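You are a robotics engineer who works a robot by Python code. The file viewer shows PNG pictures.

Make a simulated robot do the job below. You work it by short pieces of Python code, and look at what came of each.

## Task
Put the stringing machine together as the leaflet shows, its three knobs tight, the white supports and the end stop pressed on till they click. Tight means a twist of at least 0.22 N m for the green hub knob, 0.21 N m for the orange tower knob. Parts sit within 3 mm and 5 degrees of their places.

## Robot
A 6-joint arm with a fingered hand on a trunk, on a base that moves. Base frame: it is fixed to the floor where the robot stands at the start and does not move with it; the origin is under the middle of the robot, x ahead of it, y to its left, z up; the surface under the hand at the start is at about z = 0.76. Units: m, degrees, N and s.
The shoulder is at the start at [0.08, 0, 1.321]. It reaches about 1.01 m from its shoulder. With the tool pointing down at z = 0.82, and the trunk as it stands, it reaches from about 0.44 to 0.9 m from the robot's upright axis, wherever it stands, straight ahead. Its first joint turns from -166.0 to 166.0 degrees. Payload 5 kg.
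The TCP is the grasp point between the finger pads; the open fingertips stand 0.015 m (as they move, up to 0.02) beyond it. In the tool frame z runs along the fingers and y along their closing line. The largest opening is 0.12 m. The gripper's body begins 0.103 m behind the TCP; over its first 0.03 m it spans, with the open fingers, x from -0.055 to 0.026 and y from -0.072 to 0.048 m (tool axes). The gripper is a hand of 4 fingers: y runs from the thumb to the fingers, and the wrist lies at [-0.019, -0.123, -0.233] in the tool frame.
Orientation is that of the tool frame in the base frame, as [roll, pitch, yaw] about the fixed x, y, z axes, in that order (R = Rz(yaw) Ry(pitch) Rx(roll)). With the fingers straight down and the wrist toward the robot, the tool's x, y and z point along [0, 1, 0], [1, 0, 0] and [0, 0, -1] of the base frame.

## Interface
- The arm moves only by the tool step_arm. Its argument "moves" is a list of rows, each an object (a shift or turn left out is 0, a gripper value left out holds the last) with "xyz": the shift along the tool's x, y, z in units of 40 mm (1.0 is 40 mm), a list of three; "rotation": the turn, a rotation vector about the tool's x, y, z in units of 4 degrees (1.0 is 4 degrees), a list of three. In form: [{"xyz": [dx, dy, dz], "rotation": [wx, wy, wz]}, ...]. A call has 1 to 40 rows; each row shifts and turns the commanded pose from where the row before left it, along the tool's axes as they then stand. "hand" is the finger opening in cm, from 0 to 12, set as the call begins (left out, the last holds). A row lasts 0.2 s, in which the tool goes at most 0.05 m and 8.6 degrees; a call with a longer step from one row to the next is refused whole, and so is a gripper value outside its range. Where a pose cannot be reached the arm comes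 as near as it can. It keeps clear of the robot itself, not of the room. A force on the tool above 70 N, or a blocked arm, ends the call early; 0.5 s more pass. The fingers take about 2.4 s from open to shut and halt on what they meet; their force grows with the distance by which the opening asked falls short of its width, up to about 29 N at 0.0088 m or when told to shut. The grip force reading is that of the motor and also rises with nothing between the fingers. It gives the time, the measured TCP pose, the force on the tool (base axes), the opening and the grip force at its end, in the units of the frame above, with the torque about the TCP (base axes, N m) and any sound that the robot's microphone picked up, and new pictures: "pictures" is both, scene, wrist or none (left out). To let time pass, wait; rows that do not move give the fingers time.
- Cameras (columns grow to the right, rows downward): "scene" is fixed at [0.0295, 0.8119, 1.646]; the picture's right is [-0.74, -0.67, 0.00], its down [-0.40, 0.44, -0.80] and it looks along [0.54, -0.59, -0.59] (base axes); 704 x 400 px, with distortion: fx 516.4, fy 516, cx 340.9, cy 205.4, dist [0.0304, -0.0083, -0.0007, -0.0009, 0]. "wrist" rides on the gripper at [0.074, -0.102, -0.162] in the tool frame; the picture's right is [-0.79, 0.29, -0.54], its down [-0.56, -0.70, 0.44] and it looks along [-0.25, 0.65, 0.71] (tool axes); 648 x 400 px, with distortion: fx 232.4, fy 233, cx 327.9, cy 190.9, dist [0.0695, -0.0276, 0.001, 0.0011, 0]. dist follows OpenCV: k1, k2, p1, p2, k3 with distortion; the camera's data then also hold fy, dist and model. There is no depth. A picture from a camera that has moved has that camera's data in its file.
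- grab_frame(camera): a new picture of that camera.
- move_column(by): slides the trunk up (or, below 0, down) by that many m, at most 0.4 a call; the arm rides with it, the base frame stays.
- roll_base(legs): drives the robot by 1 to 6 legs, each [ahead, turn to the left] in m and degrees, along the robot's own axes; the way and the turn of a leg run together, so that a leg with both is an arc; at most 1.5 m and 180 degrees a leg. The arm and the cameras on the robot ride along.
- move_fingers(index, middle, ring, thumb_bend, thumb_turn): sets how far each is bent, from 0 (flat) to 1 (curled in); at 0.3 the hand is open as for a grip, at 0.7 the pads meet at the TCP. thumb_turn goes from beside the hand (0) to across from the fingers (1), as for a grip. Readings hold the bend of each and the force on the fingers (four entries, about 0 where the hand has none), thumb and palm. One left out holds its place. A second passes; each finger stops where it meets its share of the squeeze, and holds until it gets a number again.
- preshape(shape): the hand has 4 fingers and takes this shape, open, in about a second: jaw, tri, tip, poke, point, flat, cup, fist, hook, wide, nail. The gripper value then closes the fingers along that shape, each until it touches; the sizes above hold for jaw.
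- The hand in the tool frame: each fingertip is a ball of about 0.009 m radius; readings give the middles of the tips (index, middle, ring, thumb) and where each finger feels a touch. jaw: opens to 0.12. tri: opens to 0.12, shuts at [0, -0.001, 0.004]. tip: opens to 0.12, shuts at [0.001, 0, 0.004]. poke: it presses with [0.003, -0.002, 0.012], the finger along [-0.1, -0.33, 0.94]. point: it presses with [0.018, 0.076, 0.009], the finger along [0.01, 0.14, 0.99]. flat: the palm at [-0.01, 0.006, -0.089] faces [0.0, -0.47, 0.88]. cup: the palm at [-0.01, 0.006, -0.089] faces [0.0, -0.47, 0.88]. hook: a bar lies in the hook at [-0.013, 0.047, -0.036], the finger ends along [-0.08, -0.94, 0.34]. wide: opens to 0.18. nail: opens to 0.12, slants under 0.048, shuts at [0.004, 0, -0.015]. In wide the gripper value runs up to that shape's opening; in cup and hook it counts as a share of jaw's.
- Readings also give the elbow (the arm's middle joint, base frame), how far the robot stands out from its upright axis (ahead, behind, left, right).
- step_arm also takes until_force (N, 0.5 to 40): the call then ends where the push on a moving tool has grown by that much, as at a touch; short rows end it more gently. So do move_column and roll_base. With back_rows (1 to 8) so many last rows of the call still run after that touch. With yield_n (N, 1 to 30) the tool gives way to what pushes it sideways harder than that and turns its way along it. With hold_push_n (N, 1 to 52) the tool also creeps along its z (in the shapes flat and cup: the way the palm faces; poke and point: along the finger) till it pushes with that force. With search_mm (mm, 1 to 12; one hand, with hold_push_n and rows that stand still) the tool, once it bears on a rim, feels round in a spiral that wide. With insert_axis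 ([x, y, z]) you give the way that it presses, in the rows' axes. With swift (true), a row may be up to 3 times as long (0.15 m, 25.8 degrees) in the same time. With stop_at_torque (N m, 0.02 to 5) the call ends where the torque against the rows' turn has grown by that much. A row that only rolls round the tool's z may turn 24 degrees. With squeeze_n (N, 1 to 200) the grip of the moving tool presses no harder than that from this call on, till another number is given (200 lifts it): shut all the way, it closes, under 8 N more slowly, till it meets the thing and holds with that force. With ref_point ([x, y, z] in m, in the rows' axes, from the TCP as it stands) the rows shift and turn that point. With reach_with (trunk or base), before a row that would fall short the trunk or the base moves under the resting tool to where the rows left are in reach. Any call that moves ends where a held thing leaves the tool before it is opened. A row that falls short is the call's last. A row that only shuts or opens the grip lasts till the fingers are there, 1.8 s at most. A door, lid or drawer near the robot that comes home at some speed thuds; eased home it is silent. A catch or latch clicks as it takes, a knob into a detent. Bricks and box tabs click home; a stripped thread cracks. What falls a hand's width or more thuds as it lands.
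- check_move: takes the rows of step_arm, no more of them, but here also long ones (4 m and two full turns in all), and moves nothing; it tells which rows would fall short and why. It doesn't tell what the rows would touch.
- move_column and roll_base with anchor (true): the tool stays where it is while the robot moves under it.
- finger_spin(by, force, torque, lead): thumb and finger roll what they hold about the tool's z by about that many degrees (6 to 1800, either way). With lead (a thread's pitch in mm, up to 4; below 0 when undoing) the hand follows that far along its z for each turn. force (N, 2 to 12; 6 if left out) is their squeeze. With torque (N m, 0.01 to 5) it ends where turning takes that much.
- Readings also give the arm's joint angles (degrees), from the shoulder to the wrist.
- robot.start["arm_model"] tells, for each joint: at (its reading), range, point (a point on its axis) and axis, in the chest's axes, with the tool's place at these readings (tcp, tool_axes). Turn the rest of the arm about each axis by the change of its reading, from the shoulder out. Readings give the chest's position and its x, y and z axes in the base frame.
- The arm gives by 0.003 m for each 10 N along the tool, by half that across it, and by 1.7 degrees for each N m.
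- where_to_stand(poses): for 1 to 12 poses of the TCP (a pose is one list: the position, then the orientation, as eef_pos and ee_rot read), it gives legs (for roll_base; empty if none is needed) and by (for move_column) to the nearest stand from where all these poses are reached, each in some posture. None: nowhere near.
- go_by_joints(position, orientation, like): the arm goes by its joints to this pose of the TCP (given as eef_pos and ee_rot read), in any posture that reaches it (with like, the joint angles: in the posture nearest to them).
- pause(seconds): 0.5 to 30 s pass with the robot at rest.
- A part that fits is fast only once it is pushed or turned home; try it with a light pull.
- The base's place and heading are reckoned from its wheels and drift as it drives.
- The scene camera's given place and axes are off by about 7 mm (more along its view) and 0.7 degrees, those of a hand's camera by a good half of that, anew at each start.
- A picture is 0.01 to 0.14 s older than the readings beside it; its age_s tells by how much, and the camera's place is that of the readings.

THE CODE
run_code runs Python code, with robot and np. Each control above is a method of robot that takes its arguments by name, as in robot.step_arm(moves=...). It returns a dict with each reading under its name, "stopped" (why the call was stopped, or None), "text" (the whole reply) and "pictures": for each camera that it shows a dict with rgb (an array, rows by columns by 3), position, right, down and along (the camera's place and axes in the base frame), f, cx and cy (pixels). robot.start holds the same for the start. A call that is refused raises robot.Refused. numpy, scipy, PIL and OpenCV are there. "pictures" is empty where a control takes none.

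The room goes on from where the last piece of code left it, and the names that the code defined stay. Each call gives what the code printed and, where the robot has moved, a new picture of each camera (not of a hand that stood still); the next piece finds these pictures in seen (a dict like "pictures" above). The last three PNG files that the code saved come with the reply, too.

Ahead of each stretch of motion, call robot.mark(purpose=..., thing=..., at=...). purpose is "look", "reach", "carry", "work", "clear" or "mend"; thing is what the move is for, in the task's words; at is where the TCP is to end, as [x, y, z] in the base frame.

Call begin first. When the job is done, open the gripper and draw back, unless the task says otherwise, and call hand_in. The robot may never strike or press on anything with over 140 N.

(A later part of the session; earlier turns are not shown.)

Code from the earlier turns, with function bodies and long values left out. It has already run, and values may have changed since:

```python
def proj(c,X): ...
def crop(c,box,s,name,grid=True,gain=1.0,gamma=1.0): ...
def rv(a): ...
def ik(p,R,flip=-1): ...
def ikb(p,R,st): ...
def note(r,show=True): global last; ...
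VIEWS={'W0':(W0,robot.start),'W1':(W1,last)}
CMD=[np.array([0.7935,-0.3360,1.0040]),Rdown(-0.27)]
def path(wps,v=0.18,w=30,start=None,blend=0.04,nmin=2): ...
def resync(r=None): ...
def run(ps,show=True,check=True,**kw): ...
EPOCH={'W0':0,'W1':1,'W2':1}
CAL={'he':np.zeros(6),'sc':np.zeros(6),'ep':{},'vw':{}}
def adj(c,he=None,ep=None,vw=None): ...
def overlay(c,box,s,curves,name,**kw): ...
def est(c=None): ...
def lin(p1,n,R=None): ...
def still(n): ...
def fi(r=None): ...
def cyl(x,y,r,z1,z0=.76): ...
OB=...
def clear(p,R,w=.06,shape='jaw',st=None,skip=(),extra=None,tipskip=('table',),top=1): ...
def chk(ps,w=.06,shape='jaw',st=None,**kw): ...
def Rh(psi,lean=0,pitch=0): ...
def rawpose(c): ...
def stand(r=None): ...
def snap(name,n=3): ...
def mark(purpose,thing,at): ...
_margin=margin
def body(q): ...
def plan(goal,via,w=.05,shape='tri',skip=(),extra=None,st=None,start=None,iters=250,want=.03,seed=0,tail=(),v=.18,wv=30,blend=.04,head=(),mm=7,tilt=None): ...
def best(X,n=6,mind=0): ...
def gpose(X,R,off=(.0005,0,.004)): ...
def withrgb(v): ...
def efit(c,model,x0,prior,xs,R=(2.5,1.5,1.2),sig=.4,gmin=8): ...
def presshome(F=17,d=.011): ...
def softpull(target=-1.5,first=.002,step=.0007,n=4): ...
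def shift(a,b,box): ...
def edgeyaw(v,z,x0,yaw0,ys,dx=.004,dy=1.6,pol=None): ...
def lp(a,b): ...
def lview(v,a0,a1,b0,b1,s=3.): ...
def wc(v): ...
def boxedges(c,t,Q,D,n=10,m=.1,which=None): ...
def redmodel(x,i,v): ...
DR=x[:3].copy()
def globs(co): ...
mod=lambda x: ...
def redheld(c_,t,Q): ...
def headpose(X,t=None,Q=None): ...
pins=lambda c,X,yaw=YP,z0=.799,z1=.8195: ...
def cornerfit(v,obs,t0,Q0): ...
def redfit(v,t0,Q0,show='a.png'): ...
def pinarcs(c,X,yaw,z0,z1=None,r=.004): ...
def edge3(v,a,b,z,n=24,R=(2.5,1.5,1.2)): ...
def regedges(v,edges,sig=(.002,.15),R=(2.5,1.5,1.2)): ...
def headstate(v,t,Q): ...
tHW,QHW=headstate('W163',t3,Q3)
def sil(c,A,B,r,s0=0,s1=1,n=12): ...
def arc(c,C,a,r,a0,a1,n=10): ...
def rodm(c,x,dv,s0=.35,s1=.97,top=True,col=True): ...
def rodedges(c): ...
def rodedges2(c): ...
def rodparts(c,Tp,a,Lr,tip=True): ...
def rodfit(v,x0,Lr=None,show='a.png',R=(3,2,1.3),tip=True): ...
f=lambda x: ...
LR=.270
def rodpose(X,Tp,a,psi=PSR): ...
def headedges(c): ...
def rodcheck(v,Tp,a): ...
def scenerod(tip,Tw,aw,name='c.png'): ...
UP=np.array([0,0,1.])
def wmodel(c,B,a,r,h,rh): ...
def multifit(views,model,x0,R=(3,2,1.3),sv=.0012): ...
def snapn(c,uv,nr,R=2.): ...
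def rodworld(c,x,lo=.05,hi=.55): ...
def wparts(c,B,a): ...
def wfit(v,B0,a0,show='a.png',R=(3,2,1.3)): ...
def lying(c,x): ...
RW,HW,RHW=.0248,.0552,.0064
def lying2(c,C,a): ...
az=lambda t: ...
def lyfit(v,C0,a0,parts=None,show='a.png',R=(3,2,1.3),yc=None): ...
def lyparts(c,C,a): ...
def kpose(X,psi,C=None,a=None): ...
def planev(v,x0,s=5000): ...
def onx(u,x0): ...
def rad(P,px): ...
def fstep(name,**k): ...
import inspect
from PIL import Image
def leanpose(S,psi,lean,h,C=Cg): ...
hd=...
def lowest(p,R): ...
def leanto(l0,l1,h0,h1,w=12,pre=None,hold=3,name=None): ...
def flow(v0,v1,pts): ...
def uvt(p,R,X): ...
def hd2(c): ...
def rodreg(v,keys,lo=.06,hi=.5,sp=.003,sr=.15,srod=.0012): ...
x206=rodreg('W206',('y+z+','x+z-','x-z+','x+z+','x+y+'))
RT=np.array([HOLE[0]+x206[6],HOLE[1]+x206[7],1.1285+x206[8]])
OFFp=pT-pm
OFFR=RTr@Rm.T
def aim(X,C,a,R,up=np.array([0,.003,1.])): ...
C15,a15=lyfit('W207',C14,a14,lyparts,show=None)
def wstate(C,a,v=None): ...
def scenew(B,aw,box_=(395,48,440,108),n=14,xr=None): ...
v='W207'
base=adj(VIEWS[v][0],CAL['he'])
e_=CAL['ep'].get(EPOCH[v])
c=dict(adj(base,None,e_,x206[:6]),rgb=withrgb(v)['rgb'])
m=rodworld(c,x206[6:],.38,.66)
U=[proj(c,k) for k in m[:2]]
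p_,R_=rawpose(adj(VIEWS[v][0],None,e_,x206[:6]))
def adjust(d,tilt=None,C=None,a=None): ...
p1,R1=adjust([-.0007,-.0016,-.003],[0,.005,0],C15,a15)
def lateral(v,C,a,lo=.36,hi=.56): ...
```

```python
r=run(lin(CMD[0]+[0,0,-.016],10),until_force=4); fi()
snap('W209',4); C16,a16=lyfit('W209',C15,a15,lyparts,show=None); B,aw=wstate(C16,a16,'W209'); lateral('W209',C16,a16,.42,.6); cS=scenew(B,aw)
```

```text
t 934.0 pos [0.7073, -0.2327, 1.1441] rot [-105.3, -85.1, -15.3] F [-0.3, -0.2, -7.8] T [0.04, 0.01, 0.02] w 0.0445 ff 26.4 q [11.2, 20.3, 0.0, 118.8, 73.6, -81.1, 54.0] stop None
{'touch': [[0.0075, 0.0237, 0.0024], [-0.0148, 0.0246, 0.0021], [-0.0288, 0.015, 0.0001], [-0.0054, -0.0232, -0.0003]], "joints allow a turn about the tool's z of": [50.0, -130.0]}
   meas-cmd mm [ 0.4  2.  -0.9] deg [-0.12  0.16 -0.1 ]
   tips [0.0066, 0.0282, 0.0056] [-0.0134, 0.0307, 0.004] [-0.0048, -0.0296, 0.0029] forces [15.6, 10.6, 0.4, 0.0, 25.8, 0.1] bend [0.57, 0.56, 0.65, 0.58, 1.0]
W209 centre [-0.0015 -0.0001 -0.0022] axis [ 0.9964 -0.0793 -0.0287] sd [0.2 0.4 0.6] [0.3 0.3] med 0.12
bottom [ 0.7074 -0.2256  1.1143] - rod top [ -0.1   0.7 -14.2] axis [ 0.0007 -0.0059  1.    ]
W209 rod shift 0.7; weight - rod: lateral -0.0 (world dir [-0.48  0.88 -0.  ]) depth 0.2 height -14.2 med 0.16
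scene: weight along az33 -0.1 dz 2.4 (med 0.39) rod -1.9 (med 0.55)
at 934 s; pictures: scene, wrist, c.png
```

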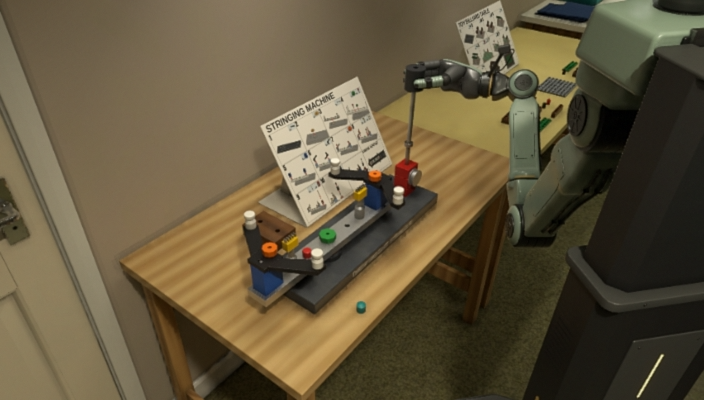

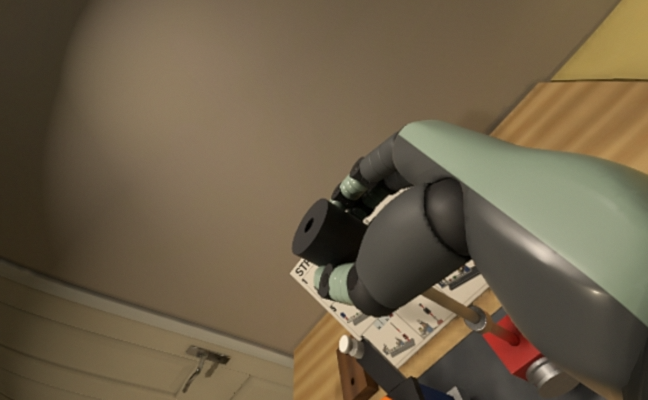

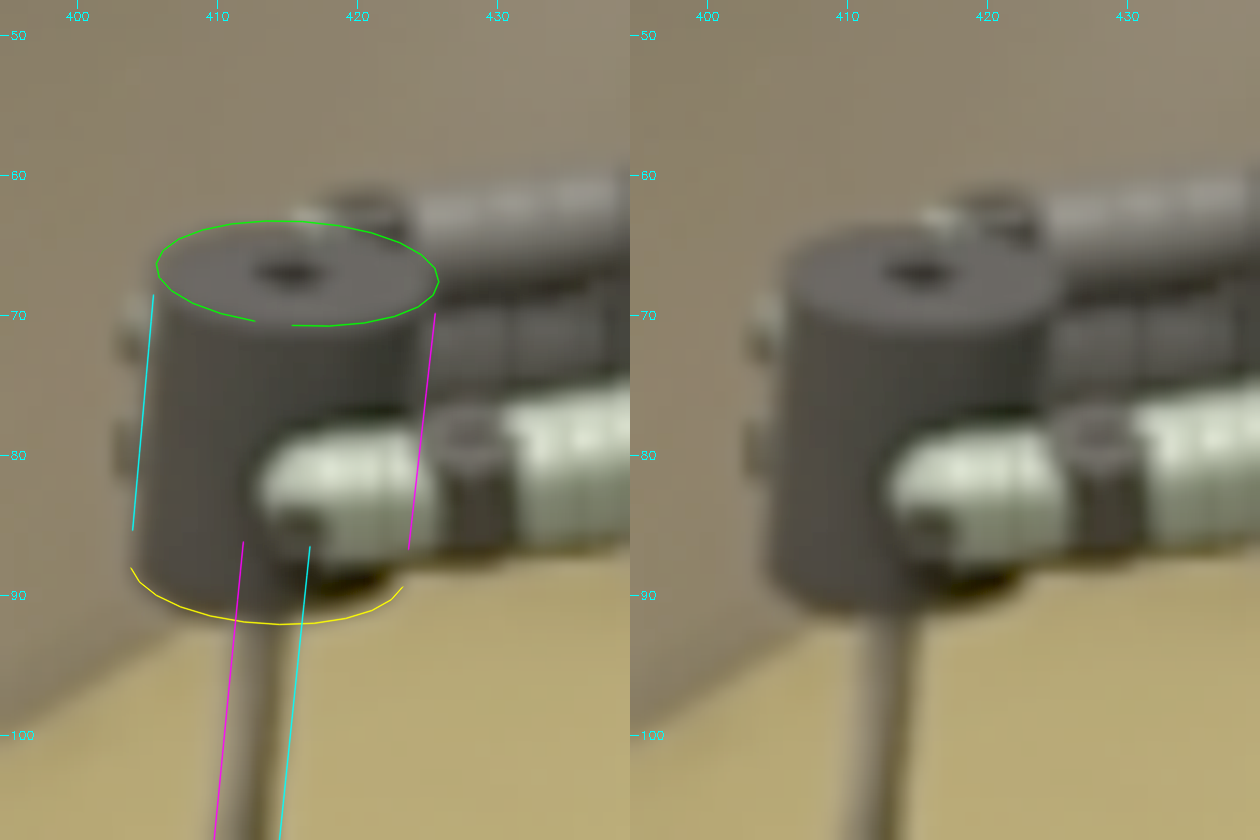

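```python
p1,R1=adjust([0,-.0005,-.075],[-.006,0,0],C16,a16)
ps=path([(p1,R1)],v=.024,w=5); chk(ps,.04,'jaw',skip=('weight','rod'))
r=run(ps,until_force=5); fi()
snap('W210',4); C17,a17=lyfit('W210',C16,a16,lyparts,show=None); B,aw=wstate(C17,a17,'W210')
```

```text
rows 19 min joint margin 28 at 0 [(0.063, 'collar', 'tip', 18), (0.132, 'red', 'fing', 18), (0.154, 'drum', 'fing', 18), (0.17, 'table', 'upper', 0)]
t 938.0 pos [0.7075, -0.2336, 1.0702] rot [-111.4, -85.3, -9.3] F [0.2, -0.1, -7.6] T [0.0, -0.05, -0.01] w 0.0444 ff 26.6 q [11.2, 14.2, 0.0, 113.2, 75.5, -78.2, 42.1] stop None
{'touch': [[0.0063, 0.0224, 0.0021], [-0.0156, 0.0248, 0.0027], [-0.0284, 0.0152, 0.0002], [-0.0048, -0.0246, 0.0001]], "joints allow a turn about the tool's z of": [60.0, -120.0]}
   meas-cmd mm [0.6 1.5 0.2] deg [-0.32  0.07 -0.18]
   tips [0.0066, 0.0282, 0.0056] [-0.0134, 0.0307, 0.004] [-0.0063, -0.0295, 0.0032] forces [15.6, 10.6, 0.4, 0.0, 25.8, 0.0] bend [0.57, 0.56, 0.65, 0.58, 1.0]
W210 centre [-0.0015 -0.0001 -0.0022] axis [ 0.9962 -0.0809 -0.0332] sd [0.2 0.4 0.6] [0.3 0.3] med 0.19
bottom [ 0.7086 -0.2268  1.0397] - rod top [  1.1  -0.5 -88.8] axis [-0.0025  0.0009  1.    ]
at 938 s; pictures: scene, wrist
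```

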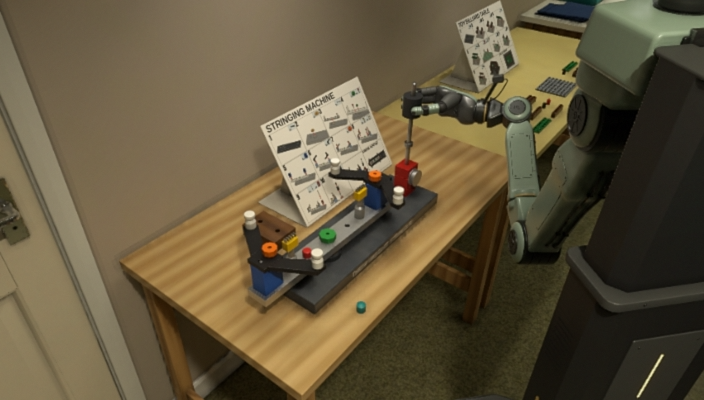

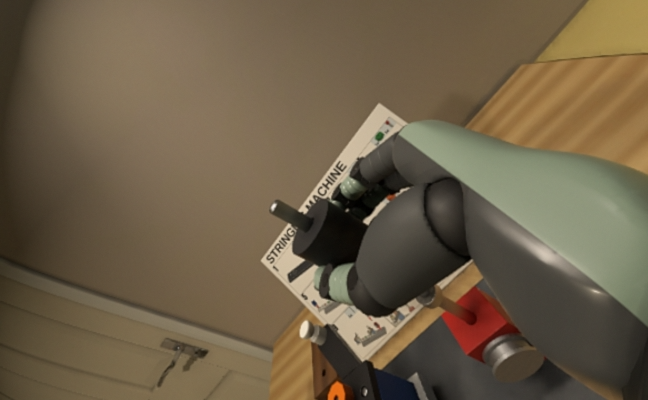

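```python
p1,R1=adjust([-.0005,-.0002,-.058],[0,.002,0],C17,a17)
ps=path([(p1,R1)],v=.024,w=5); chk(ps,.04,'jaw',skip=('weight','rod','collar'))
r=run(ps,until_force=5); fi(); wstate(C17,a17)
if not r['stopped']:
    r=fstep('W211',ring=0.55); C18,a18=lyfit('W211',C17,a17,lyparts,show=None); B,aw=wstate(C18,a18,'W211')
```

```text
rows 15 min joint margin 34 at 0 [(0.074, 'red', 'tip', 14), (0.098, 'drum', 'fing', 14), (0.13, 'mR0', 'tip', 13)]
t 941.4 pos [0.7072, -0.2348, 1.0112] rot [-111.4, -85.3, -9.3] F [0.3, 0.4, -8.3] T [0.03, -0.02, 0.02] w 0.0444 ff 26.0 q [11.4, 10.4, 0.0, 107.6, 77.7, -76.2, 32.7] stop None
{'touch': [[0.0078, 0.023, 0.0018], [-0.0149, 0.0253, 0.0022], [-0.0279, 0.0164, -0.0006], [-0.0053, -0.024, 0.0005]], "joints allow a turn about the tool's z of": [60.0, -110.0]}
   meas-cmd mm [ 0.7  0.5 -0.8] deg [-0.32 -0.04 -0.18]
   tips [0.0066, 0.0282, 0.0056] [-0.0134, 0.0307, 0.004] [-0.0063, -0.0295, 0.0032] forces [15.5, 10.6, 0.4, 0.0, 25.7, 0.0] bend [0.57, 0.56, 0.65, 0.58, 1.0]
bottom [ 0.7074 -0.2279  0.9815] - rod top [  -0.1   -1.6 -147. ] axis [-0.0042  0.002   1.    ]
942.4 F [0.1, 0.1, -7.7] bend [0.57, 0.56, 0.51, 0.58, 1.0] forces [15.6, 10.6, 0.1, 0.1, 26.0, 0.0] None None 
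   tips [[0.0066, 0.0287, 0.0043], [-0.0134, 0.0307, 0.004], [-0.0352, 0.0376, -0.0001], [-0.0063, -0.0295, 0.0032]] 
   touch [[0.0063, 0.0228, 0.0025], [-0.0148, 0.0251, 0.0017], None, [-0.0052, -0.024, 0.0004]]
W211 centre [-0.0016 -0.0002 -0.0021] axis [ 0.9959 -0.0822 -0.0384] sd [0.2 0.5 0.6] [0.3 0.3] med 0.19
bottom [ 0.707  -0.2275  0.9811] - rod top [  -0.5   -1.2 -147.4] axis [-0.0062 -0.0028  1.    ]
at 942 s; pictures: scene, wrist
```

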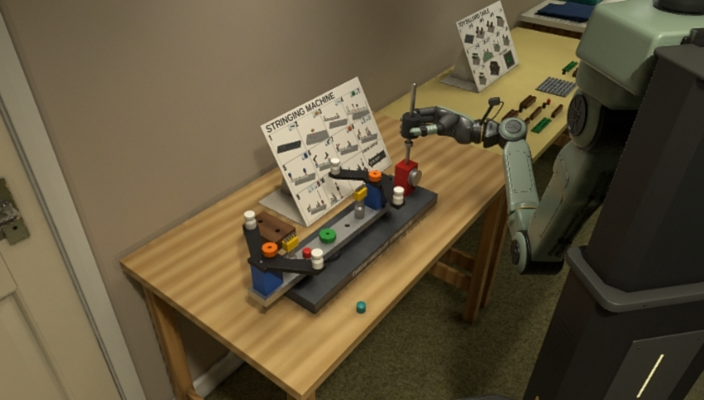

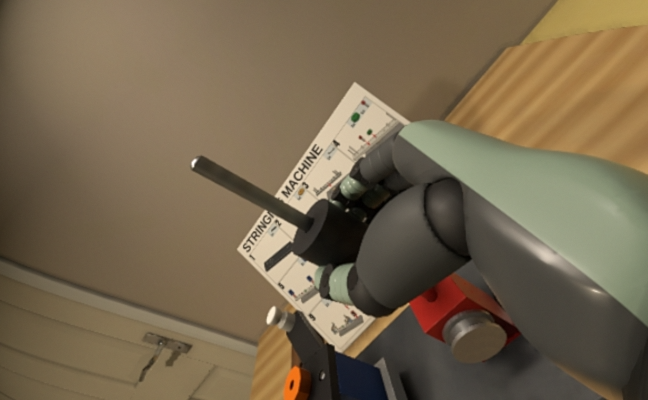

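```python
pa=CMD[0]+[0,0,-.018]; pb=CMD[0]+[0,0,-.032]; R1=CMD[1].copy()
ps=lin(pa,5)+[(pa+(pb-pa)*k/12,R1) for k in range(1,13)]
r=run(ps,until_force=5); fi(); print(r.get('heard'))
snap('W212',4); C19,a19=lyfit('W212',C18,a18,lyparts,show=None); B,aw=wstate(C19,a19,'W212'); cS=scenew(B,aw,(385,75,440,200),7)
```

```text
t 945.4 pos [0.7071, -0.233, 0.9875] rot [-111.9, -85.4, -8.8] F [0.0, 0.4, -5.8] T [0.0, -0.02, -0.01] w 0.0441 ff 25.8 q [11.3, 9.3, 0.0, 105.0, 78.6, -75.3, 28.9] stop stopped in row 12: the force on the tool changed by as much as was asked; the commanded pose now lies on the row's line, as far along as the tool got
{'touch': [[0.0067, 0.0233, 0.0018], [-0.015, 0.0252, 0.0016], None, [-0.0051, -0.0237, 0.0]], "joints allow a turn about the tool's z of": [70.0, -110.0], 'stopped in row 12': "the force on the tool changed by as much as was asked; the commanded pose now lies on the row's line, as far along as the tool got"}
   tips [0.0068, 0.0285, 0.0046] [-0.0134, 0.0307, 0.004] [-0.005, -0.0304, 0.0029] forces [16.0, 10.5, 0.1, 0.0, 26.0, 0.0] bend [0.57, 0.56, 0.55, 0.58, 1.0]
None
W212 centre [-0.0012 -0.0001 -0.0026] axis [ 0.9959 -0.0847 -0.0301] sd [0.2 0.4 0.6] [0.3 0.3] med 0.15
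bottom [ 0.7072 -0.2262  0.9578] - rod top [  -0.3    0.1 -170.7] axis [-0.007   0.0076  0.9999]
scene: weight along az33 -0.8 dz 3.3 (med 0.26) rod -0.2 (med 0.47)
at 945 s; pictures: scene, wrist, c.png
```

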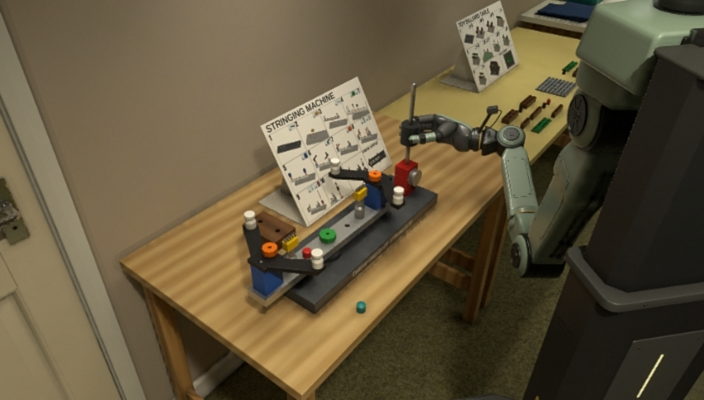

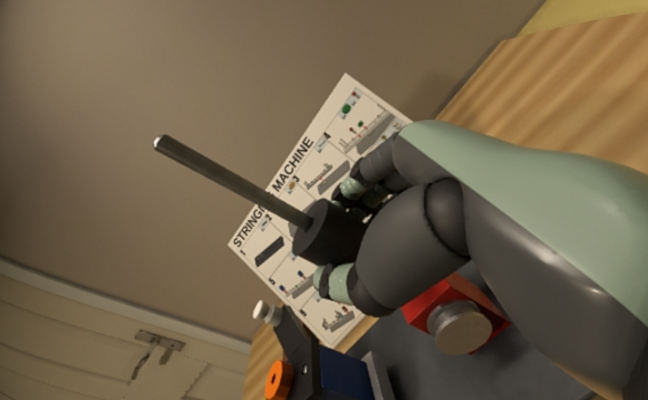

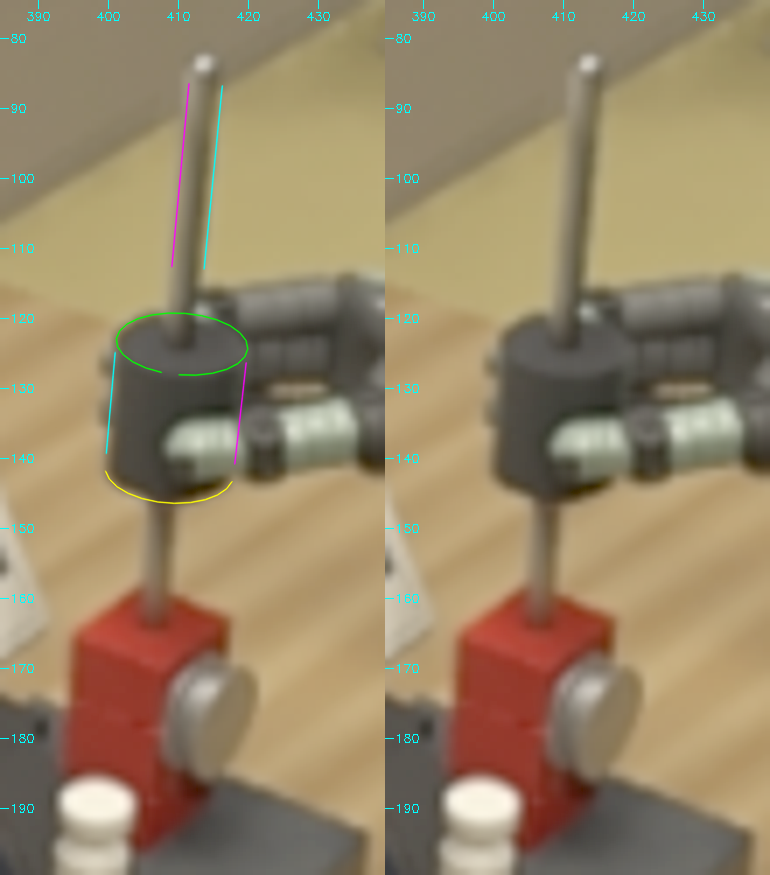

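```python
TE=np.array([.529,.1825,.785]); tiles=[]; L=[]
for v in VIEWS:
    if v[0]!='W': continue
    try: c=wc(v)
    except Exception as e: continue
    d=TE-np.array(c['position']); 
    if d@np.array(c['along'])<.05: continue
    u=proj(c,TE[None]-[0,0,.01])[0]
    if 15<u[0]<633 and 15<u[1]<385:
        px=c['rgb'][int(u[1]),int(u[0])].astype(float)
        if px[1]>px[0]*1.25 and px[2]>px[0]*1.15: L.append((round(np.linalg.norm(d),3),v,u.round(0),round(np.degrees(np.arcsin(-d[2]/np.linalg.norm(d)))),round(np.degrees(np.arctan2(d[1],d[0])))))
L.sort(key=lambda x:x[0]); print(L)
from PIL import ImageDraw
for d,v,u,el,a_ in L[:12]:
    c=wc(v); h=int(232*.026/d); x,y=int(u[0]),int(u[1]); im=np.pad(c['rgb'],((40,40),(40,40),(0,0)))[y+40-h:y+40+h,x+40-h:x+40+h]
    im=Image.fromarray((255*(im/255.)**.65).astype(np.uint8)).resize((330,330),Image.BICUBIC); ImageDraw.Draw(im).text((4,4),f'{v} el{el} az{a_}'); tiles.append(np.array(im))
while len(tiles)%4: tiles.append(np.zeros_like(tiles[0]))
Image.fromarray(np.vstack([np.hstack(tiles[i:i+4]) for i in range(0,len(tiles),4)])).save('a.png')
crop(wc('W206'),(372,295,425,365),14,'b.png',gamma=.9);
```

```text
[(np.float64(0.205), 'W14', array([ 58., 345.]), 73, 138), (np.float64(0.22), 'W80', array([320., 174.]), 43, 45), (np.float64(0.224), 'W110', array([257., 307.]), 40, -1), (np.float64(0.224), 'W111', array([258., 307.]), 40, -1), (np.float64(0.231), 'W13', array([ 76., 341.]), 75, 136), (np.float64(0.251), 'W43', array([ 87., 223.]), 67, 111), (np.float64(0.251), 'W79', array([297., 193.]), 50, 47), (np.float64(0.254), 'W42', array([ 96., 210.]), 65, 111), (np.float64(0.256), 'W12', array([ 90., 343.]), 77, 138), (np.float64(0.265), 'W41', array([117., 181.]), 61, 112), (np.float64(0.266), 'W40', array([118., 182.]),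 61, 112), (np.float64(0.27), 'W109', array([236., 310.]), 44, -2), (np.float64(0.282), 'W15', array([ 99., 342.]), 78, 137), (np.float64(0.321), 'W142', array([193., 352.]), 83, 14), (np.float64(0.323), 'W141', array([188., 353.]), 83, 11), (np.float64(0.324), 'W140', array([189., 352.]), 83, 10), (np.float64(0.328), 'W84', array([ 49., 339.]), 77, -160), (np.float64(0.336), 'W37', array([186., 166.]), 58, 117), (np.float64(0.339), 'W139', array([186., 354.]), 84, 8), (np.float64(0.341), 'W83', array([ 54., 336.]), 78, -161), (np.float64(0.342), 'W82', array([ 53., 342.]), 78, -158), (np.float64(0.354), 'W138', array([193., 351.]), 83, 13), (np.float64(0.378), 'W57', array([ 49., 340.]), 78, -155), (np.float64(0.378), 'W81', array([ 63., 334.]), 79, -163), (np.float64(0.38), 'W44', array([108., 265.]), 75, 112), (np.float64(0.381), 'W143', array([186., 354.]), 84, 12), (np.float64(0.403), 'W56', array([ 61., 339.]), 79, -155), (np.float64(0.404), 'W152', array([186., 149.]), 53, 76), (np.float64(0.405), 'W153', array([188., 148.]), 53, 77), (np.float64(0.405), 'W155', array([188., 148.]), 53, 76), (np.float64(0.406), 'W154', array([189., 149.]), 53, 77), (np.float64(0.41), 'W86', array([361., 381.]), 50, -113), (np.float64(0.41), 'W95', array([ 35., 127.]), 51, 100), (np.float64(0.414), 'W150', array([184., 156.]), 54, 76), (np.float64(0.414), 'W151', array([184., 154.]), 54, 76), (np.float64(0.422), 'W94', array([ 38., 136.]), 53, 101), (np.float64(0.434), 'W149', array([185., 159.]), 55, 75), (np.float64(0.444), 'W93', array([ 53., 151.]), 55, 100), (np.float64(0.478), 'W77', array([256., 100.]), 38, 105), (np.float64(0.499), 'W76', array([251., 112.]), 41, 104), (np.float64(0.505), 'W78', array([246., 118.]), 44, 104), (np.float64(0.506), 'W75', array([256., 116.]),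 42, 105), (np.float64(0.618), 'W63', array([459., 275.]), 28, -153)]
at 945 s; pictures: a.png, b.png
```

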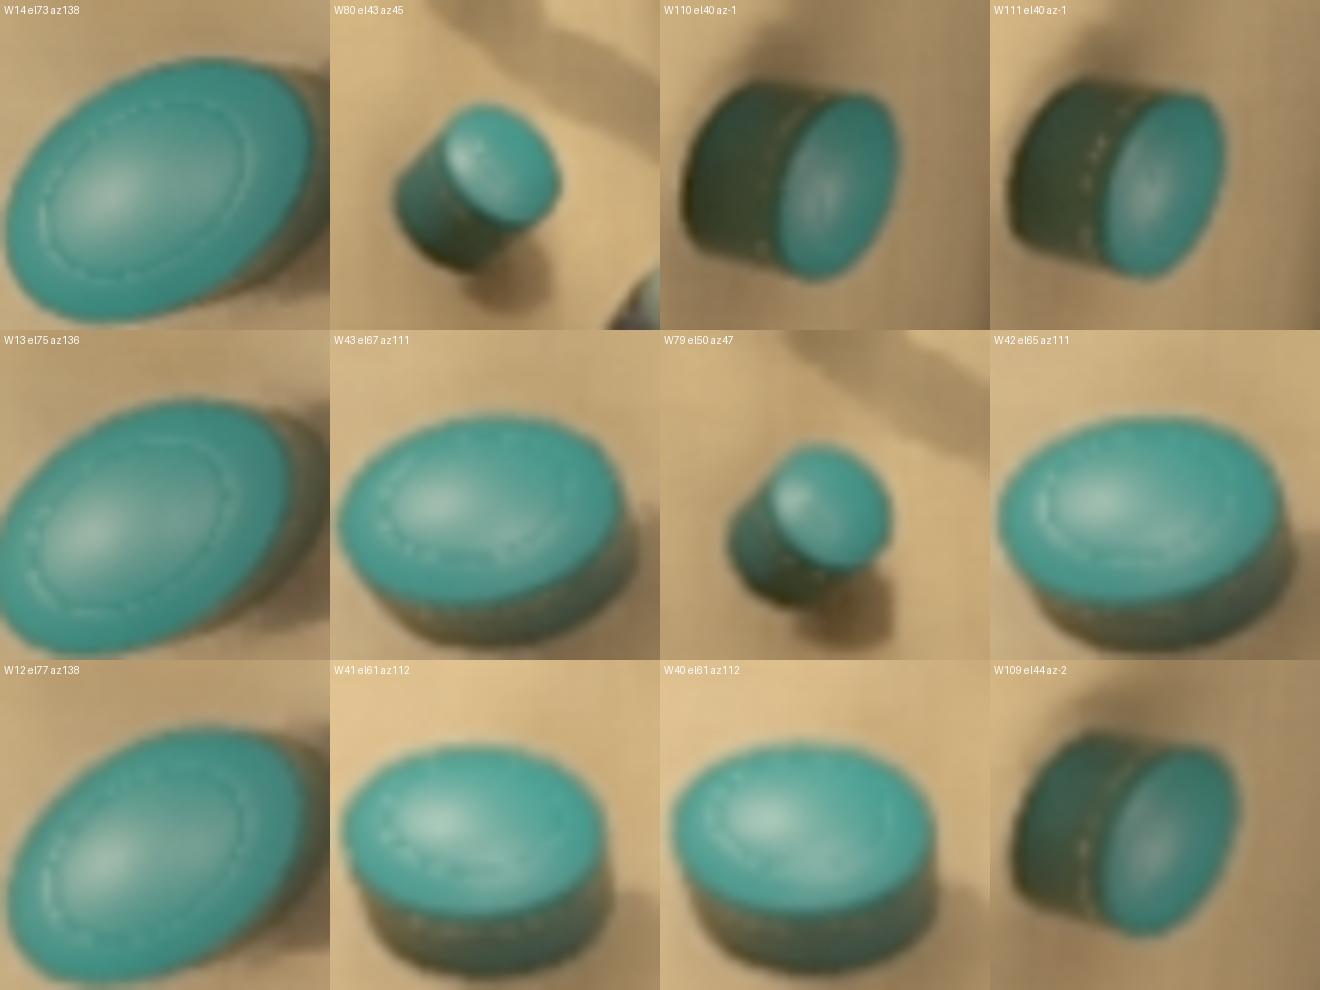

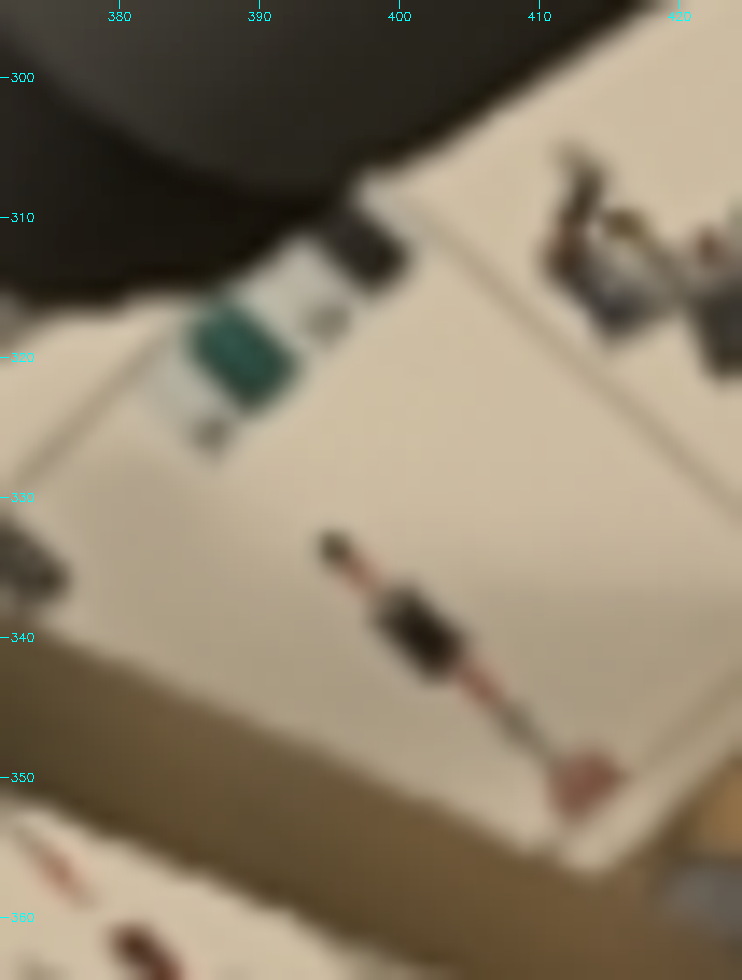

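```python
def tealparts(c,B,a,r,h):
    "B = bottom centre"
    T=B+a*h; return sil(c,B,T,r,.12,.85,7)+[arc(c,T,a,r-.0002,0,345,24),arc(c,B,a,r,-70,70,11)]
def tmod(c,x,o): return tealparts(c,np.array([x[0],x[1],.760])+o,UP,x[2],x[3])
vs=['W80','W79','W110','W109','W41','W42','W152']
xT,oT=multifit(vs,tmod,np.array([.529,.1825,.0125,.025]),R=(4,3,2,1.3),sv=.0012)
tiles=[]
for v,o in zip(vs,oT):
    c=wc(v); u=proj(c,np.array([[xT[0],xT[1],.772]])+o)[0].astype(int); tiles.append(overlay(c,(u[0]-30,u[1]-30,u[0]+30,u[1]+30),5,tmod(c,xT,o),None,gamma=.7))
tiles.append(np.zeros_like(tiles[0])); Image.fromarray(np.vstack([np.hstack(tiles[:4]),np.hstack(tiles[4:])])).save('a.png')
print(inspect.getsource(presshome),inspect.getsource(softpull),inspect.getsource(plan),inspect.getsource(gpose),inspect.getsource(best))
```

```text
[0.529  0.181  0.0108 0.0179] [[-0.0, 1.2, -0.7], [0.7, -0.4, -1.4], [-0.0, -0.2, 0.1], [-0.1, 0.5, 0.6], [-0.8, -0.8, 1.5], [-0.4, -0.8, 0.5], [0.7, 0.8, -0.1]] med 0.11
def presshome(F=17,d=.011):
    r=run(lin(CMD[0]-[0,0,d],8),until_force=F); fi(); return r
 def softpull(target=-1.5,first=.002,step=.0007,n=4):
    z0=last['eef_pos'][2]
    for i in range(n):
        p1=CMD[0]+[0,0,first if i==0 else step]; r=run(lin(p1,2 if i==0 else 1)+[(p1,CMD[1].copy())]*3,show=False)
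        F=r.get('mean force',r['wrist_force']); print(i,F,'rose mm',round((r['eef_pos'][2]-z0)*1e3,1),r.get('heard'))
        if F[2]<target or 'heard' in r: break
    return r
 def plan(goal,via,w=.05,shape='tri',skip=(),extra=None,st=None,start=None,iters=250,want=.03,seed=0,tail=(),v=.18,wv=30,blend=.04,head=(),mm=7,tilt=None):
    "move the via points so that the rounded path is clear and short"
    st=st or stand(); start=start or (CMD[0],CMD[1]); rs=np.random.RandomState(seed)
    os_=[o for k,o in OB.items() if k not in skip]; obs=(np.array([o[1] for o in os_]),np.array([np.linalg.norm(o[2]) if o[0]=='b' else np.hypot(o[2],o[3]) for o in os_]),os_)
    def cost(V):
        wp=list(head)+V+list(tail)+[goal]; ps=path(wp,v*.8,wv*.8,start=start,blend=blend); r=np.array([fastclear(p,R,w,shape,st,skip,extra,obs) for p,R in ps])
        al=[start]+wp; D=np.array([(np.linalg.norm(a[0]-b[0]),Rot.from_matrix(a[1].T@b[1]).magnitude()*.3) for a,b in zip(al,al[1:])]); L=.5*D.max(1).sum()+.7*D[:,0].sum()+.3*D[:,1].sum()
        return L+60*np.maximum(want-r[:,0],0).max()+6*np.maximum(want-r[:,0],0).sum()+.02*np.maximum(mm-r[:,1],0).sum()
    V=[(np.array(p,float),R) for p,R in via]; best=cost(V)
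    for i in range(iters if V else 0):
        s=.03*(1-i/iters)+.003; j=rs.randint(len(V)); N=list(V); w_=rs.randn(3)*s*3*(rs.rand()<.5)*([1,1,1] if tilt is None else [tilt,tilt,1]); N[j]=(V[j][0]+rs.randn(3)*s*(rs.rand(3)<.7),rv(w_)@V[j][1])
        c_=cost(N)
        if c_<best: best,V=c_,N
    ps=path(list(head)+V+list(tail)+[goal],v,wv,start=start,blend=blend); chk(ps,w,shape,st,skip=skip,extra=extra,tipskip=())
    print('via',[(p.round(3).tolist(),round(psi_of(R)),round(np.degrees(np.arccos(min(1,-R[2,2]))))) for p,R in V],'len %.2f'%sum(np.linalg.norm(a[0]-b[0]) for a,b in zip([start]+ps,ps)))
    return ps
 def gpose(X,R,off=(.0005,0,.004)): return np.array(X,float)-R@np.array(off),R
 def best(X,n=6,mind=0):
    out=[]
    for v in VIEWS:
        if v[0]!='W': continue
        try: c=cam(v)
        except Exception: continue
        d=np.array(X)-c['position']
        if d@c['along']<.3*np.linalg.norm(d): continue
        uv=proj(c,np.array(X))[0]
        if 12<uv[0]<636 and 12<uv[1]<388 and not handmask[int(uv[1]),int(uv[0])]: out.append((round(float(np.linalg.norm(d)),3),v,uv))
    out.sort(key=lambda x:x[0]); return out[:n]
at 945 s; pictures: a.png
```

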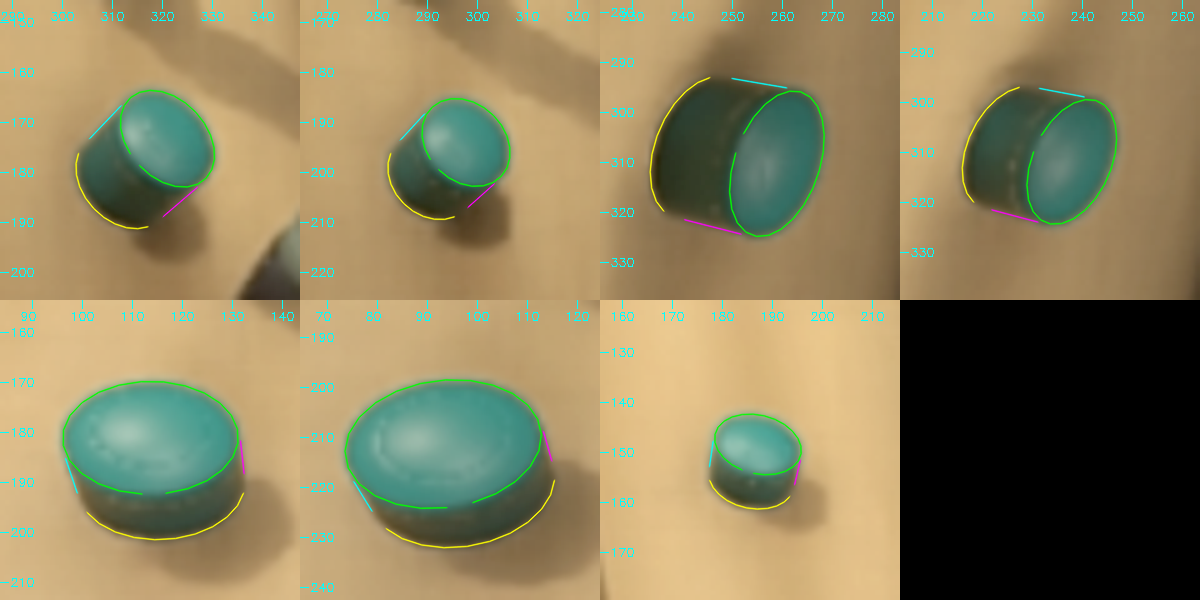

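```python
TB=np.array([.529,.181,.760]); RTL,HTL=.0109,.018
OB['weight']=cyl(.7075,-.2270,.0255,1.015,.958); OB['teal']=cyl(.529,.181,.011,.780,.76)
s0=stand(); print(s0)
def tp(X,psi,lean,pitch=0): return gpose(np.array(X)+[0,0,.0115],Rh(psi,lean,pitch))
for lean in (0,20,35):
  for cz in (1.277,1.40,1.52):
    st=(*s0[:3],cz); a=[];b=[]
    for psi in range(-120,181,15):
        c_,m=clear(*tp(TB,psi,lean),.045,'tip',st,skip=('teal',))
        if m>5 and c_[0]>.003: a.append('%d:%d/%d%s'%(psi,m,c_[0]*1e3,c_[1]))
        c_,m=clear(*tp(RT+[0,0,.005],psi,lean),.03,'tip',st,skip=('rod',))
        if m>10 and c_[0]>.003: b.append('%d:%d'%(psi,m))
    print('lean',lean,'cz',cz,'\n   pick',a,'\n   put',b)
```

```text
(0.13760653221680877, 0.005416226636129574, -37.657546901821625, 1.2763)
lean 0 cz 1.277 
   pick ['-30:5/22plate', '-15:11/18plate', '0:10/17plate', '15:9/19plate', '30:8/23plate', '45:9/27plate', '60:12/26plate', '75:17/28plate', '90:10/31plate'] 
   put []
lean 0 cz 1.4 
   pick ['-45:11/29plate', '-30:11/22plate', '-15:10/18plate', '0:9/17plate', '15:7/19plate', '30:5/23plate', '45:5/27plate', '60:7/26plate', '75:12/28plate', '90:18/31plate', '105:18/33eLF', '120:11/27eLF'] 
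   put []
lean 0 cz 1.52 
   pick ['-60:11/23eLF', '-45:11/29plate', '-30:11/22plate', '-15:11/18plate', '0:10/17plate', '15:8/19plate', '30:7/23plate', '45:7/27plate', '60:10/26plate', '75:15/28plate', '90:21/31plate', '105:27/33eLF', '120:28/27eLF', '135:22/24eLF', '150:18/21eLF', '165:15/12eLF', '180:13/4eLF'] 
   put ['-30:11', '-15:12', '0:10']
lean 20 cz 1.277 
   pick ['-45:11/38plate', '-30:10/29plate', '-15:6/22plate', '30:7/11plate', '45:14/6plate'] 
   put []
lean 20 cz 1.4 
   pick ['-75:8/35sLF', '-60:11/40table', '-45:11/38plate', '-30:10/29plate', '-15:5/22plate', '45:10/6plate', '90:14/6plate', '105:8/12plate'] 
   put []
lean 20 cz 1.52 
   pick ['-90:9/9sLF', '-75:9/35sLF', '-60:11/40table', '-45:11/38plate', '-30:10/29plate', '-15:7/22plate', '30:8/11plate', '45:15/6plate', '90:31/6plate', '105:27/12plate', '120:22/18plate'] 
   put ['-75:13', '-60:16', '-45:18', '-30:16', '-15:13']
lean 35 cz 1.277 
   pick ['-60:13/25table', '-45:13/25table', '-30:7/25table'] 
   put []
lean 35 cz 1.4 
   pick ['-90:5/28table', '-75:11/26table', '-60:14/25table', '-45:13/25table', '-30:7/25table'] 
   put []
lean 35 cz 1.52 
   pick ['-75:9/26table', '-60:12/25table', '-45:12/25table', '-30:8/25table', '15:5/8plate'] 
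   put ['-105:13', '-90:20', '-75:17', '-60:18', '-45:22', '-30:23', '-15:17', '0:10']
at 945 s; pictures: none, as the robot has not moved
```

```python
for d in (0,.07,.14):
  for lean in (0,10,18):
    for cz in (1.54,):
      st=(s0[0]-hd[0]*d,s0[1]-hd[1]*d,s0[2],cz); a=[];b=[]
      for psi in range(-75,136,15):
        c_,m=clear(*tp(TB,psi,lean),.045,'tip',st,skip=('teal',))
        if m>8 and c_[0]>.008: a.append('%d:%d/%d'%(psi,m,c_[0]*1e3))
        c_,m=clear(*tp(RT+[0,0,.005],psi,lean),.03,'tip',st,skip=('rod',))
        if m>10 and c_[0]>.003: b.append('%d:%d'%(psi,m))
      print('back',d,'lean',lean,'cz',cz,'\n   pick',' '.join(a),'\n   put',' '.join(b))
st=(*s0[:3],1.54)
for X,psi,lean in ((TB,-40,15),(TB,105,0),(RT,-20,0),(RT,-40,15)): print(psi,lean,np.round(ikb(*tp(X,psi,lean),st),0))
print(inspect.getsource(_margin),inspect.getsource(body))
```

```text
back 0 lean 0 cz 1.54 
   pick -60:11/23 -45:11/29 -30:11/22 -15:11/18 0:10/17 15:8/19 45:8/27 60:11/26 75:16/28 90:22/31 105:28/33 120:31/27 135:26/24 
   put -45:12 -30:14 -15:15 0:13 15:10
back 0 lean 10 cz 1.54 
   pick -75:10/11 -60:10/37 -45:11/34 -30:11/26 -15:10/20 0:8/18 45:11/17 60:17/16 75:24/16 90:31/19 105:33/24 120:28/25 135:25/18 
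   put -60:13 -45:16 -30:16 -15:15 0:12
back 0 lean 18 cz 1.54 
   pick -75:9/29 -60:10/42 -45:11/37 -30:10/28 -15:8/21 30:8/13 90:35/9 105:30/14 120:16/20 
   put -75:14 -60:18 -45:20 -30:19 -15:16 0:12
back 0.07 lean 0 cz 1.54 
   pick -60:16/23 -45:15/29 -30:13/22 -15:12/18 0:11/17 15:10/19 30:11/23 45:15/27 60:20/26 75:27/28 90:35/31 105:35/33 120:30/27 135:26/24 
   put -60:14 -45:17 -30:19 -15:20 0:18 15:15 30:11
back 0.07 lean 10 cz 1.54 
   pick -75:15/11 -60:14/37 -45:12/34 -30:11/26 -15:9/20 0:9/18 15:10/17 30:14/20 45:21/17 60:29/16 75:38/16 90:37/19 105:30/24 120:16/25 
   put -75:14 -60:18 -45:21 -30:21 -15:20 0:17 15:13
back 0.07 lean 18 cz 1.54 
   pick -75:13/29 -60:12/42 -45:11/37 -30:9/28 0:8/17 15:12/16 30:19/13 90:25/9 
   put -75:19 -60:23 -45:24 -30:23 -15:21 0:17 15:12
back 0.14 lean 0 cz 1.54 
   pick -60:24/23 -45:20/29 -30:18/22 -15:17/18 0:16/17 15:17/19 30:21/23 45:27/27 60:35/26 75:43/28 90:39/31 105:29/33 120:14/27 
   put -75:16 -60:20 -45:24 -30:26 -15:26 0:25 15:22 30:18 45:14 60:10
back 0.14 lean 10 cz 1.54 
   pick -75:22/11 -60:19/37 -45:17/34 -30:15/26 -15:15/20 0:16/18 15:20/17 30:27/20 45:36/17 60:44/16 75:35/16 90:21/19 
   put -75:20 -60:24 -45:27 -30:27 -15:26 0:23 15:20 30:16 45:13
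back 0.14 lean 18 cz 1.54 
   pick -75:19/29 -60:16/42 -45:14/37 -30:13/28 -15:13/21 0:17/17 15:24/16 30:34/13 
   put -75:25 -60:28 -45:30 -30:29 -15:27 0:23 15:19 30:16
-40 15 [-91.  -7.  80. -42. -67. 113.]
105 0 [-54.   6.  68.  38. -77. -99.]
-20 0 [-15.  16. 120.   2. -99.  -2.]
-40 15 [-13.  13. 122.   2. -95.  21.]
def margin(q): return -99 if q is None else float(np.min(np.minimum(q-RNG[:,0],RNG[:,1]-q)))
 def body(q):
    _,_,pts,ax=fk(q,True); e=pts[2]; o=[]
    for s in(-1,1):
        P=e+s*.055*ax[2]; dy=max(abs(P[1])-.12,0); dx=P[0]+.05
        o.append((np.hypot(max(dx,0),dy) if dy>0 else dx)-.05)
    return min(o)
at 945 s; pictures: none, as the robot has not moved
```

```python
for lean in (0,8,14):
    print(lean,[(psi,)+ (lambda r:(round(r[1]),r[0]))(clear(*tp(TB,psi,lean),.045,'tip',s0,skip=('teal',))) for psi in (-50,-40,-30,-20)])
    print('   put',[(psi,round(clear(*tp(RT+[0,0,.005],psi,lean),.03,'tip',(*s0[:3],1.545),skip=('rod',))[1])) for psi in (-50,-40,-30,-20)])
p_,R_=tp(TB,-35,14)
print([clear(p_+[0,0,dz],R_,.03,'tip',(*s0[:3],s0[3]+dz),skip=('teal',))[0] for dz in (0,.03,.06,.1,.15,.2,.26)])
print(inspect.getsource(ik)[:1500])
```

```text
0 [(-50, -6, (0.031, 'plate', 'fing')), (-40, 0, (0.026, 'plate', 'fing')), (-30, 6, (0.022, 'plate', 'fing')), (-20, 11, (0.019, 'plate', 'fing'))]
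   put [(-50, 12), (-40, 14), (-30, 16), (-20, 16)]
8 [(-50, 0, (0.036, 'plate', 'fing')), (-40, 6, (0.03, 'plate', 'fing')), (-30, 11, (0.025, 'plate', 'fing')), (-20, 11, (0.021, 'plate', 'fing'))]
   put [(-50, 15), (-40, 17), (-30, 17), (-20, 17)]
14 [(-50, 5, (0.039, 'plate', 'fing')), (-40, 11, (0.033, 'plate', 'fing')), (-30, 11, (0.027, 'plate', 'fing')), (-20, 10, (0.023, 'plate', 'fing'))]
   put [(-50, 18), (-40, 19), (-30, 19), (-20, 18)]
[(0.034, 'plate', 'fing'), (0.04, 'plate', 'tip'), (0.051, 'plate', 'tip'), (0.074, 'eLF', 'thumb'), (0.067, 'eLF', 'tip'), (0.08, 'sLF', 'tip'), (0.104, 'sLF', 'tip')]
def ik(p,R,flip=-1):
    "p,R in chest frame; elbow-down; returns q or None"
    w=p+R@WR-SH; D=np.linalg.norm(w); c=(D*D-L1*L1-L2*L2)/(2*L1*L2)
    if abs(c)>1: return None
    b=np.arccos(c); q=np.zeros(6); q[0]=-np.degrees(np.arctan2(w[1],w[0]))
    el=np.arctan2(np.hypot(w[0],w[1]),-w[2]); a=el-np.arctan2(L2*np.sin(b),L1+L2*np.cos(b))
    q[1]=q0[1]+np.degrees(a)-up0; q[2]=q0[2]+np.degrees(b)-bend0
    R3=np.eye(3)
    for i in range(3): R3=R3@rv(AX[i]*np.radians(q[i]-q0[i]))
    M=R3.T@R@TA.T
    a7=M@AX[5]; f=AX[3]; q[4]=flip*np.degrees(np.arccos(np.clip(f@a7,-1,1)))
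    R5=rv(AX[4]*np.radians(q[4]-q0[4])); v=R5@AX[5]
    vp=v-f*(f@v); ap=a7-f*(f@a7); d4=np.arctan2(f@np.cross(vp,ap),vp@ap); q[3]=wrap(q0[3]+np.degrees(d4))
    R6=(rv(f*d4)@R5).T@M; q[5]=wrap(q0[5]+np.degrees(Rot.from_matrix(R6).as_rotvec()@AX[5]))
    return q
at 945 s; pictures: none, as the robot has not moved
```

```python
resync(); p0,R0=CMD[0].copy(),CMD[1].copy(); zt=R0[:,2].copy(); zt[2]=0; zt/=np.linalg.norm(zt)
pg,Rg=tp(TB,-36,14); hov=(pg+[0,0,.06],Rg)
back=(p0-zt*.07+[0,0,.004],R0)
print(clear(p0,R0,.09,'jaw',top=4)); print(clear(*back,.09,'jaw',top=3)); print(clear(*hov,.12,'jaw',top=3))
res=[]
for seed in (0,1):
    ps=plan(hov,[((.60,-.24,1.03),Rh(-40,75)),((.56,-.02,1.02),Rh(-45,55)),((.535,.13,.94),Rh(-40,28))],w=.09,shape='jaw',head=[back],iters=350,want=.025,seed=seed,mm=9,skip=('weight',),v=.16,wv=28)
    chk(ps,.09,'jaw'); res.append(ps)
```

```text
([(0.018, 'weight', 'tip'), (0.029, 'collar', 'tip'), (0.032, 'rod', 'tip'), (0.052, 'red', 'fing')], 39.97498147070375)
([(0.048, 'weight', 'tip'), (0.061, 'collar', 'tip'), (0.066, 'rod', 'tip')], 32.54002167897404)
([(0.028, 'plate', 'tip'), (0.051, 'hub', 'tip'), (0.057, 'bar', 'fing')], 5.486307147693893)
rows 24 min joint margin -21 at 14 [(0.023, 'sRF', 'tip', 14), (0.027, 'collar', 'tip', 5), (0.03, 'rod', 'tip', 5), (0.033, 'plate', 'tip', 23)]
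via [([0.533, -0.14, 0.97], -27, 73), ([0.516, -0.039, 1.01], -37, 55), ([0.496, 0.073, 0.934], -50, 38)] len 0.63
rows 24 min joint margin -21 at 14 [(0.011, 'weight', 'tip', 5), (0.023, 'sRF', 'tip', 14), (0.027, 'collar', 'tip', 5), (0.03, 'rod', 'tip', 5)]
rows 25 min joint margin -18 at 16 [(0.025, 'sRF', 'fing', 17), (0.028, 'eRF', 'fing', 18), (0.029, 'collar', 'tip', 0), (0.032, 'rod', 'tip', 0)]
via [([0.523, -0.156, 0.953], -15, 84), ([0.485, 0.022, 0.975], -28, 52), ([0.56, 0.141, 0.867], -42, 25)] len 0.65
rows 25 min joint margin -18 at 16 [(0.014, 'weight', 'tip', 5), (0.025, 'sRF', 'fing', 17), (0.028, 'eRF', 'fing', 18), (0.029, 'collar', 'tip', 0)]
at 945 s; pictures: none, as the robot has not moved
```

```python
stH=(*s0[:3],1.545); dz=1.545-s0[3]
print([clear(p0+[0,0,d],R0,.09,'jaw',(*s0[:3],s0[3]+d))[0] for d in (0,.03,.06,.1,.15,.2,dz)])
for lean in (0,8,14):
    print(lean,[(psi,)+ (lambda r:(round(r[1]),r[0][0]))(clear(*tp(TB,psi,lean),.045,'tip',stH,skip=('teal',)))+(round(clear(*tp(TB+[0,0,.06],psi,lean),.12,'tip',stH)[1]),) for psi in (-60,-50,-40,-30)])
pg,Rg=tp(TB,-42,12); hov=(pg+[0,0,.06],Rg); res=[]
for seed in (0,1):
    ps=plan(hov,[((.64,-.06,1.13),Rh(-40,55)),((.55,.12,1.0),Rh(-42,25))],w=.09,shape='jaw',start=(p0+[0,0,dz],R0),st=stH,iters=300,want=.03,seed=seed,mm=10,v=.18,wv=30); res.append(ps)
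```

```text
[(0.018, 'weight', 'tip'), (0.016, 'weight', 'tip'), (0.016, 'weight', 'tip'), (0.032, 'rod', 'tip'), (0.032, 'rod', 'tip'), (0.036, 'rod', 'tip'), (0.086, 'rod', 'tip')]
0 [(-60, 11, 0.023, 11), (-50, 11, 0.031, 11), (-40, 11, 0.026, 11), (-30, 11, 0.022, 11)]
8 [(-60, 11, 0.033, 11), (-50, 11, 0.036, 11), (-40, 11, 0.03, 11), (-30, 11, 0.025, 11)]
14 [(-60, 11, 0.045, 11), (-50, 11, 0.039, 11), (-40, 11, 0.033, 11), (-30, 11, 0.027, 11)]
rows 22 min joint margin 10 at 9 [(0.032, 'rod', 'fing', 5), (0.035, 'plate', 'tip', 21), (0.044, 'sRF', 'fing', 15), (0.051, 'cmR', 'tip', 14)]
via [([0.681, 0.019, 1.101], -48, 35), ([0.627, 0.089, 0.987], -47, 16)] len 0.64
rows 21 min joint margin 10 at 16 [(0.031, 'rod', 'fing', 4), (0.035, 'plate', 'tip', 20), (0.043, 'cmR', 'tip', 12), (0.043, 'stud', 'tip', 16)]
via [([0.701, -0.096, 1.178], -34, 61), ([0.649, 0.113, 0.988], -46, 26)] len 0.64
at 945 s; pictures: none, as the robot has not moved
```

```python
mark('clear','black weight',p0+[0,0,dz])
r=run(still(5),hand=9.0); fi(); print(r['fingertips'],r.get('heard'))
snap('W213',4)
assert max(r['finger forces'])<1 and r['width']>.08
r=note(robot.move_column(by=float(dz))); resync(); print(stand(),r.get('heard'))
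snap('W214',4)
```

```text
t 948.6 pos [0.7065, -0.232, 0.9878] rot [-111.9, -85.4, -8.8] F [-0.3, 0.8, -0.9] T [-0.01, -0.01, -0.02] w 0.0904 ff 0.0 q [11.3, 9.3, 0.0, 104.8, 78.6, -75.3, 28.7] stop None
{'mean force': [0.15, -0.04, -0.64], "joints allow a turn about the tool's z of": [70.0, -110.0]}
   meas-cmd mm [-0.6  1.   0.3] deg [0. 0. 0.]
   tips [0.0079, 0.0539, 0.0041] [-0.0154, 0.054, 0.0047] [-0.0005, -0.0548, 0.0036] forces [0.0, 0.1, 0.1, 0.0, 0.1, 0.0] bend [0.4, 0.4, 0.4, 0.4, 0.99]
[[0.0079, 0.0539, 0.0041], [-0.0154, 0.054, 0.0047], [-0.0355, 0.0548, 0.0015], [-0.0005, -0.0548, 0.0036]] None
t 952.5 pos [0.7073, -0.2334, 1.2558] rot [-111.4, -85.3, -9.3] F [-1.1, -0.5, -0.6] T [-0.01, -0.01, -0.01] w 0.0904 ff 0.1 q [11.3, 9.3, 0.0, 104.7, 78.6, -75.3, 28.7] stop None
(0.13800303089366253, 0.005819697575917276, -37.657546901821625, 1.5457) None
at 952 s; pictures: scene, wrist
```

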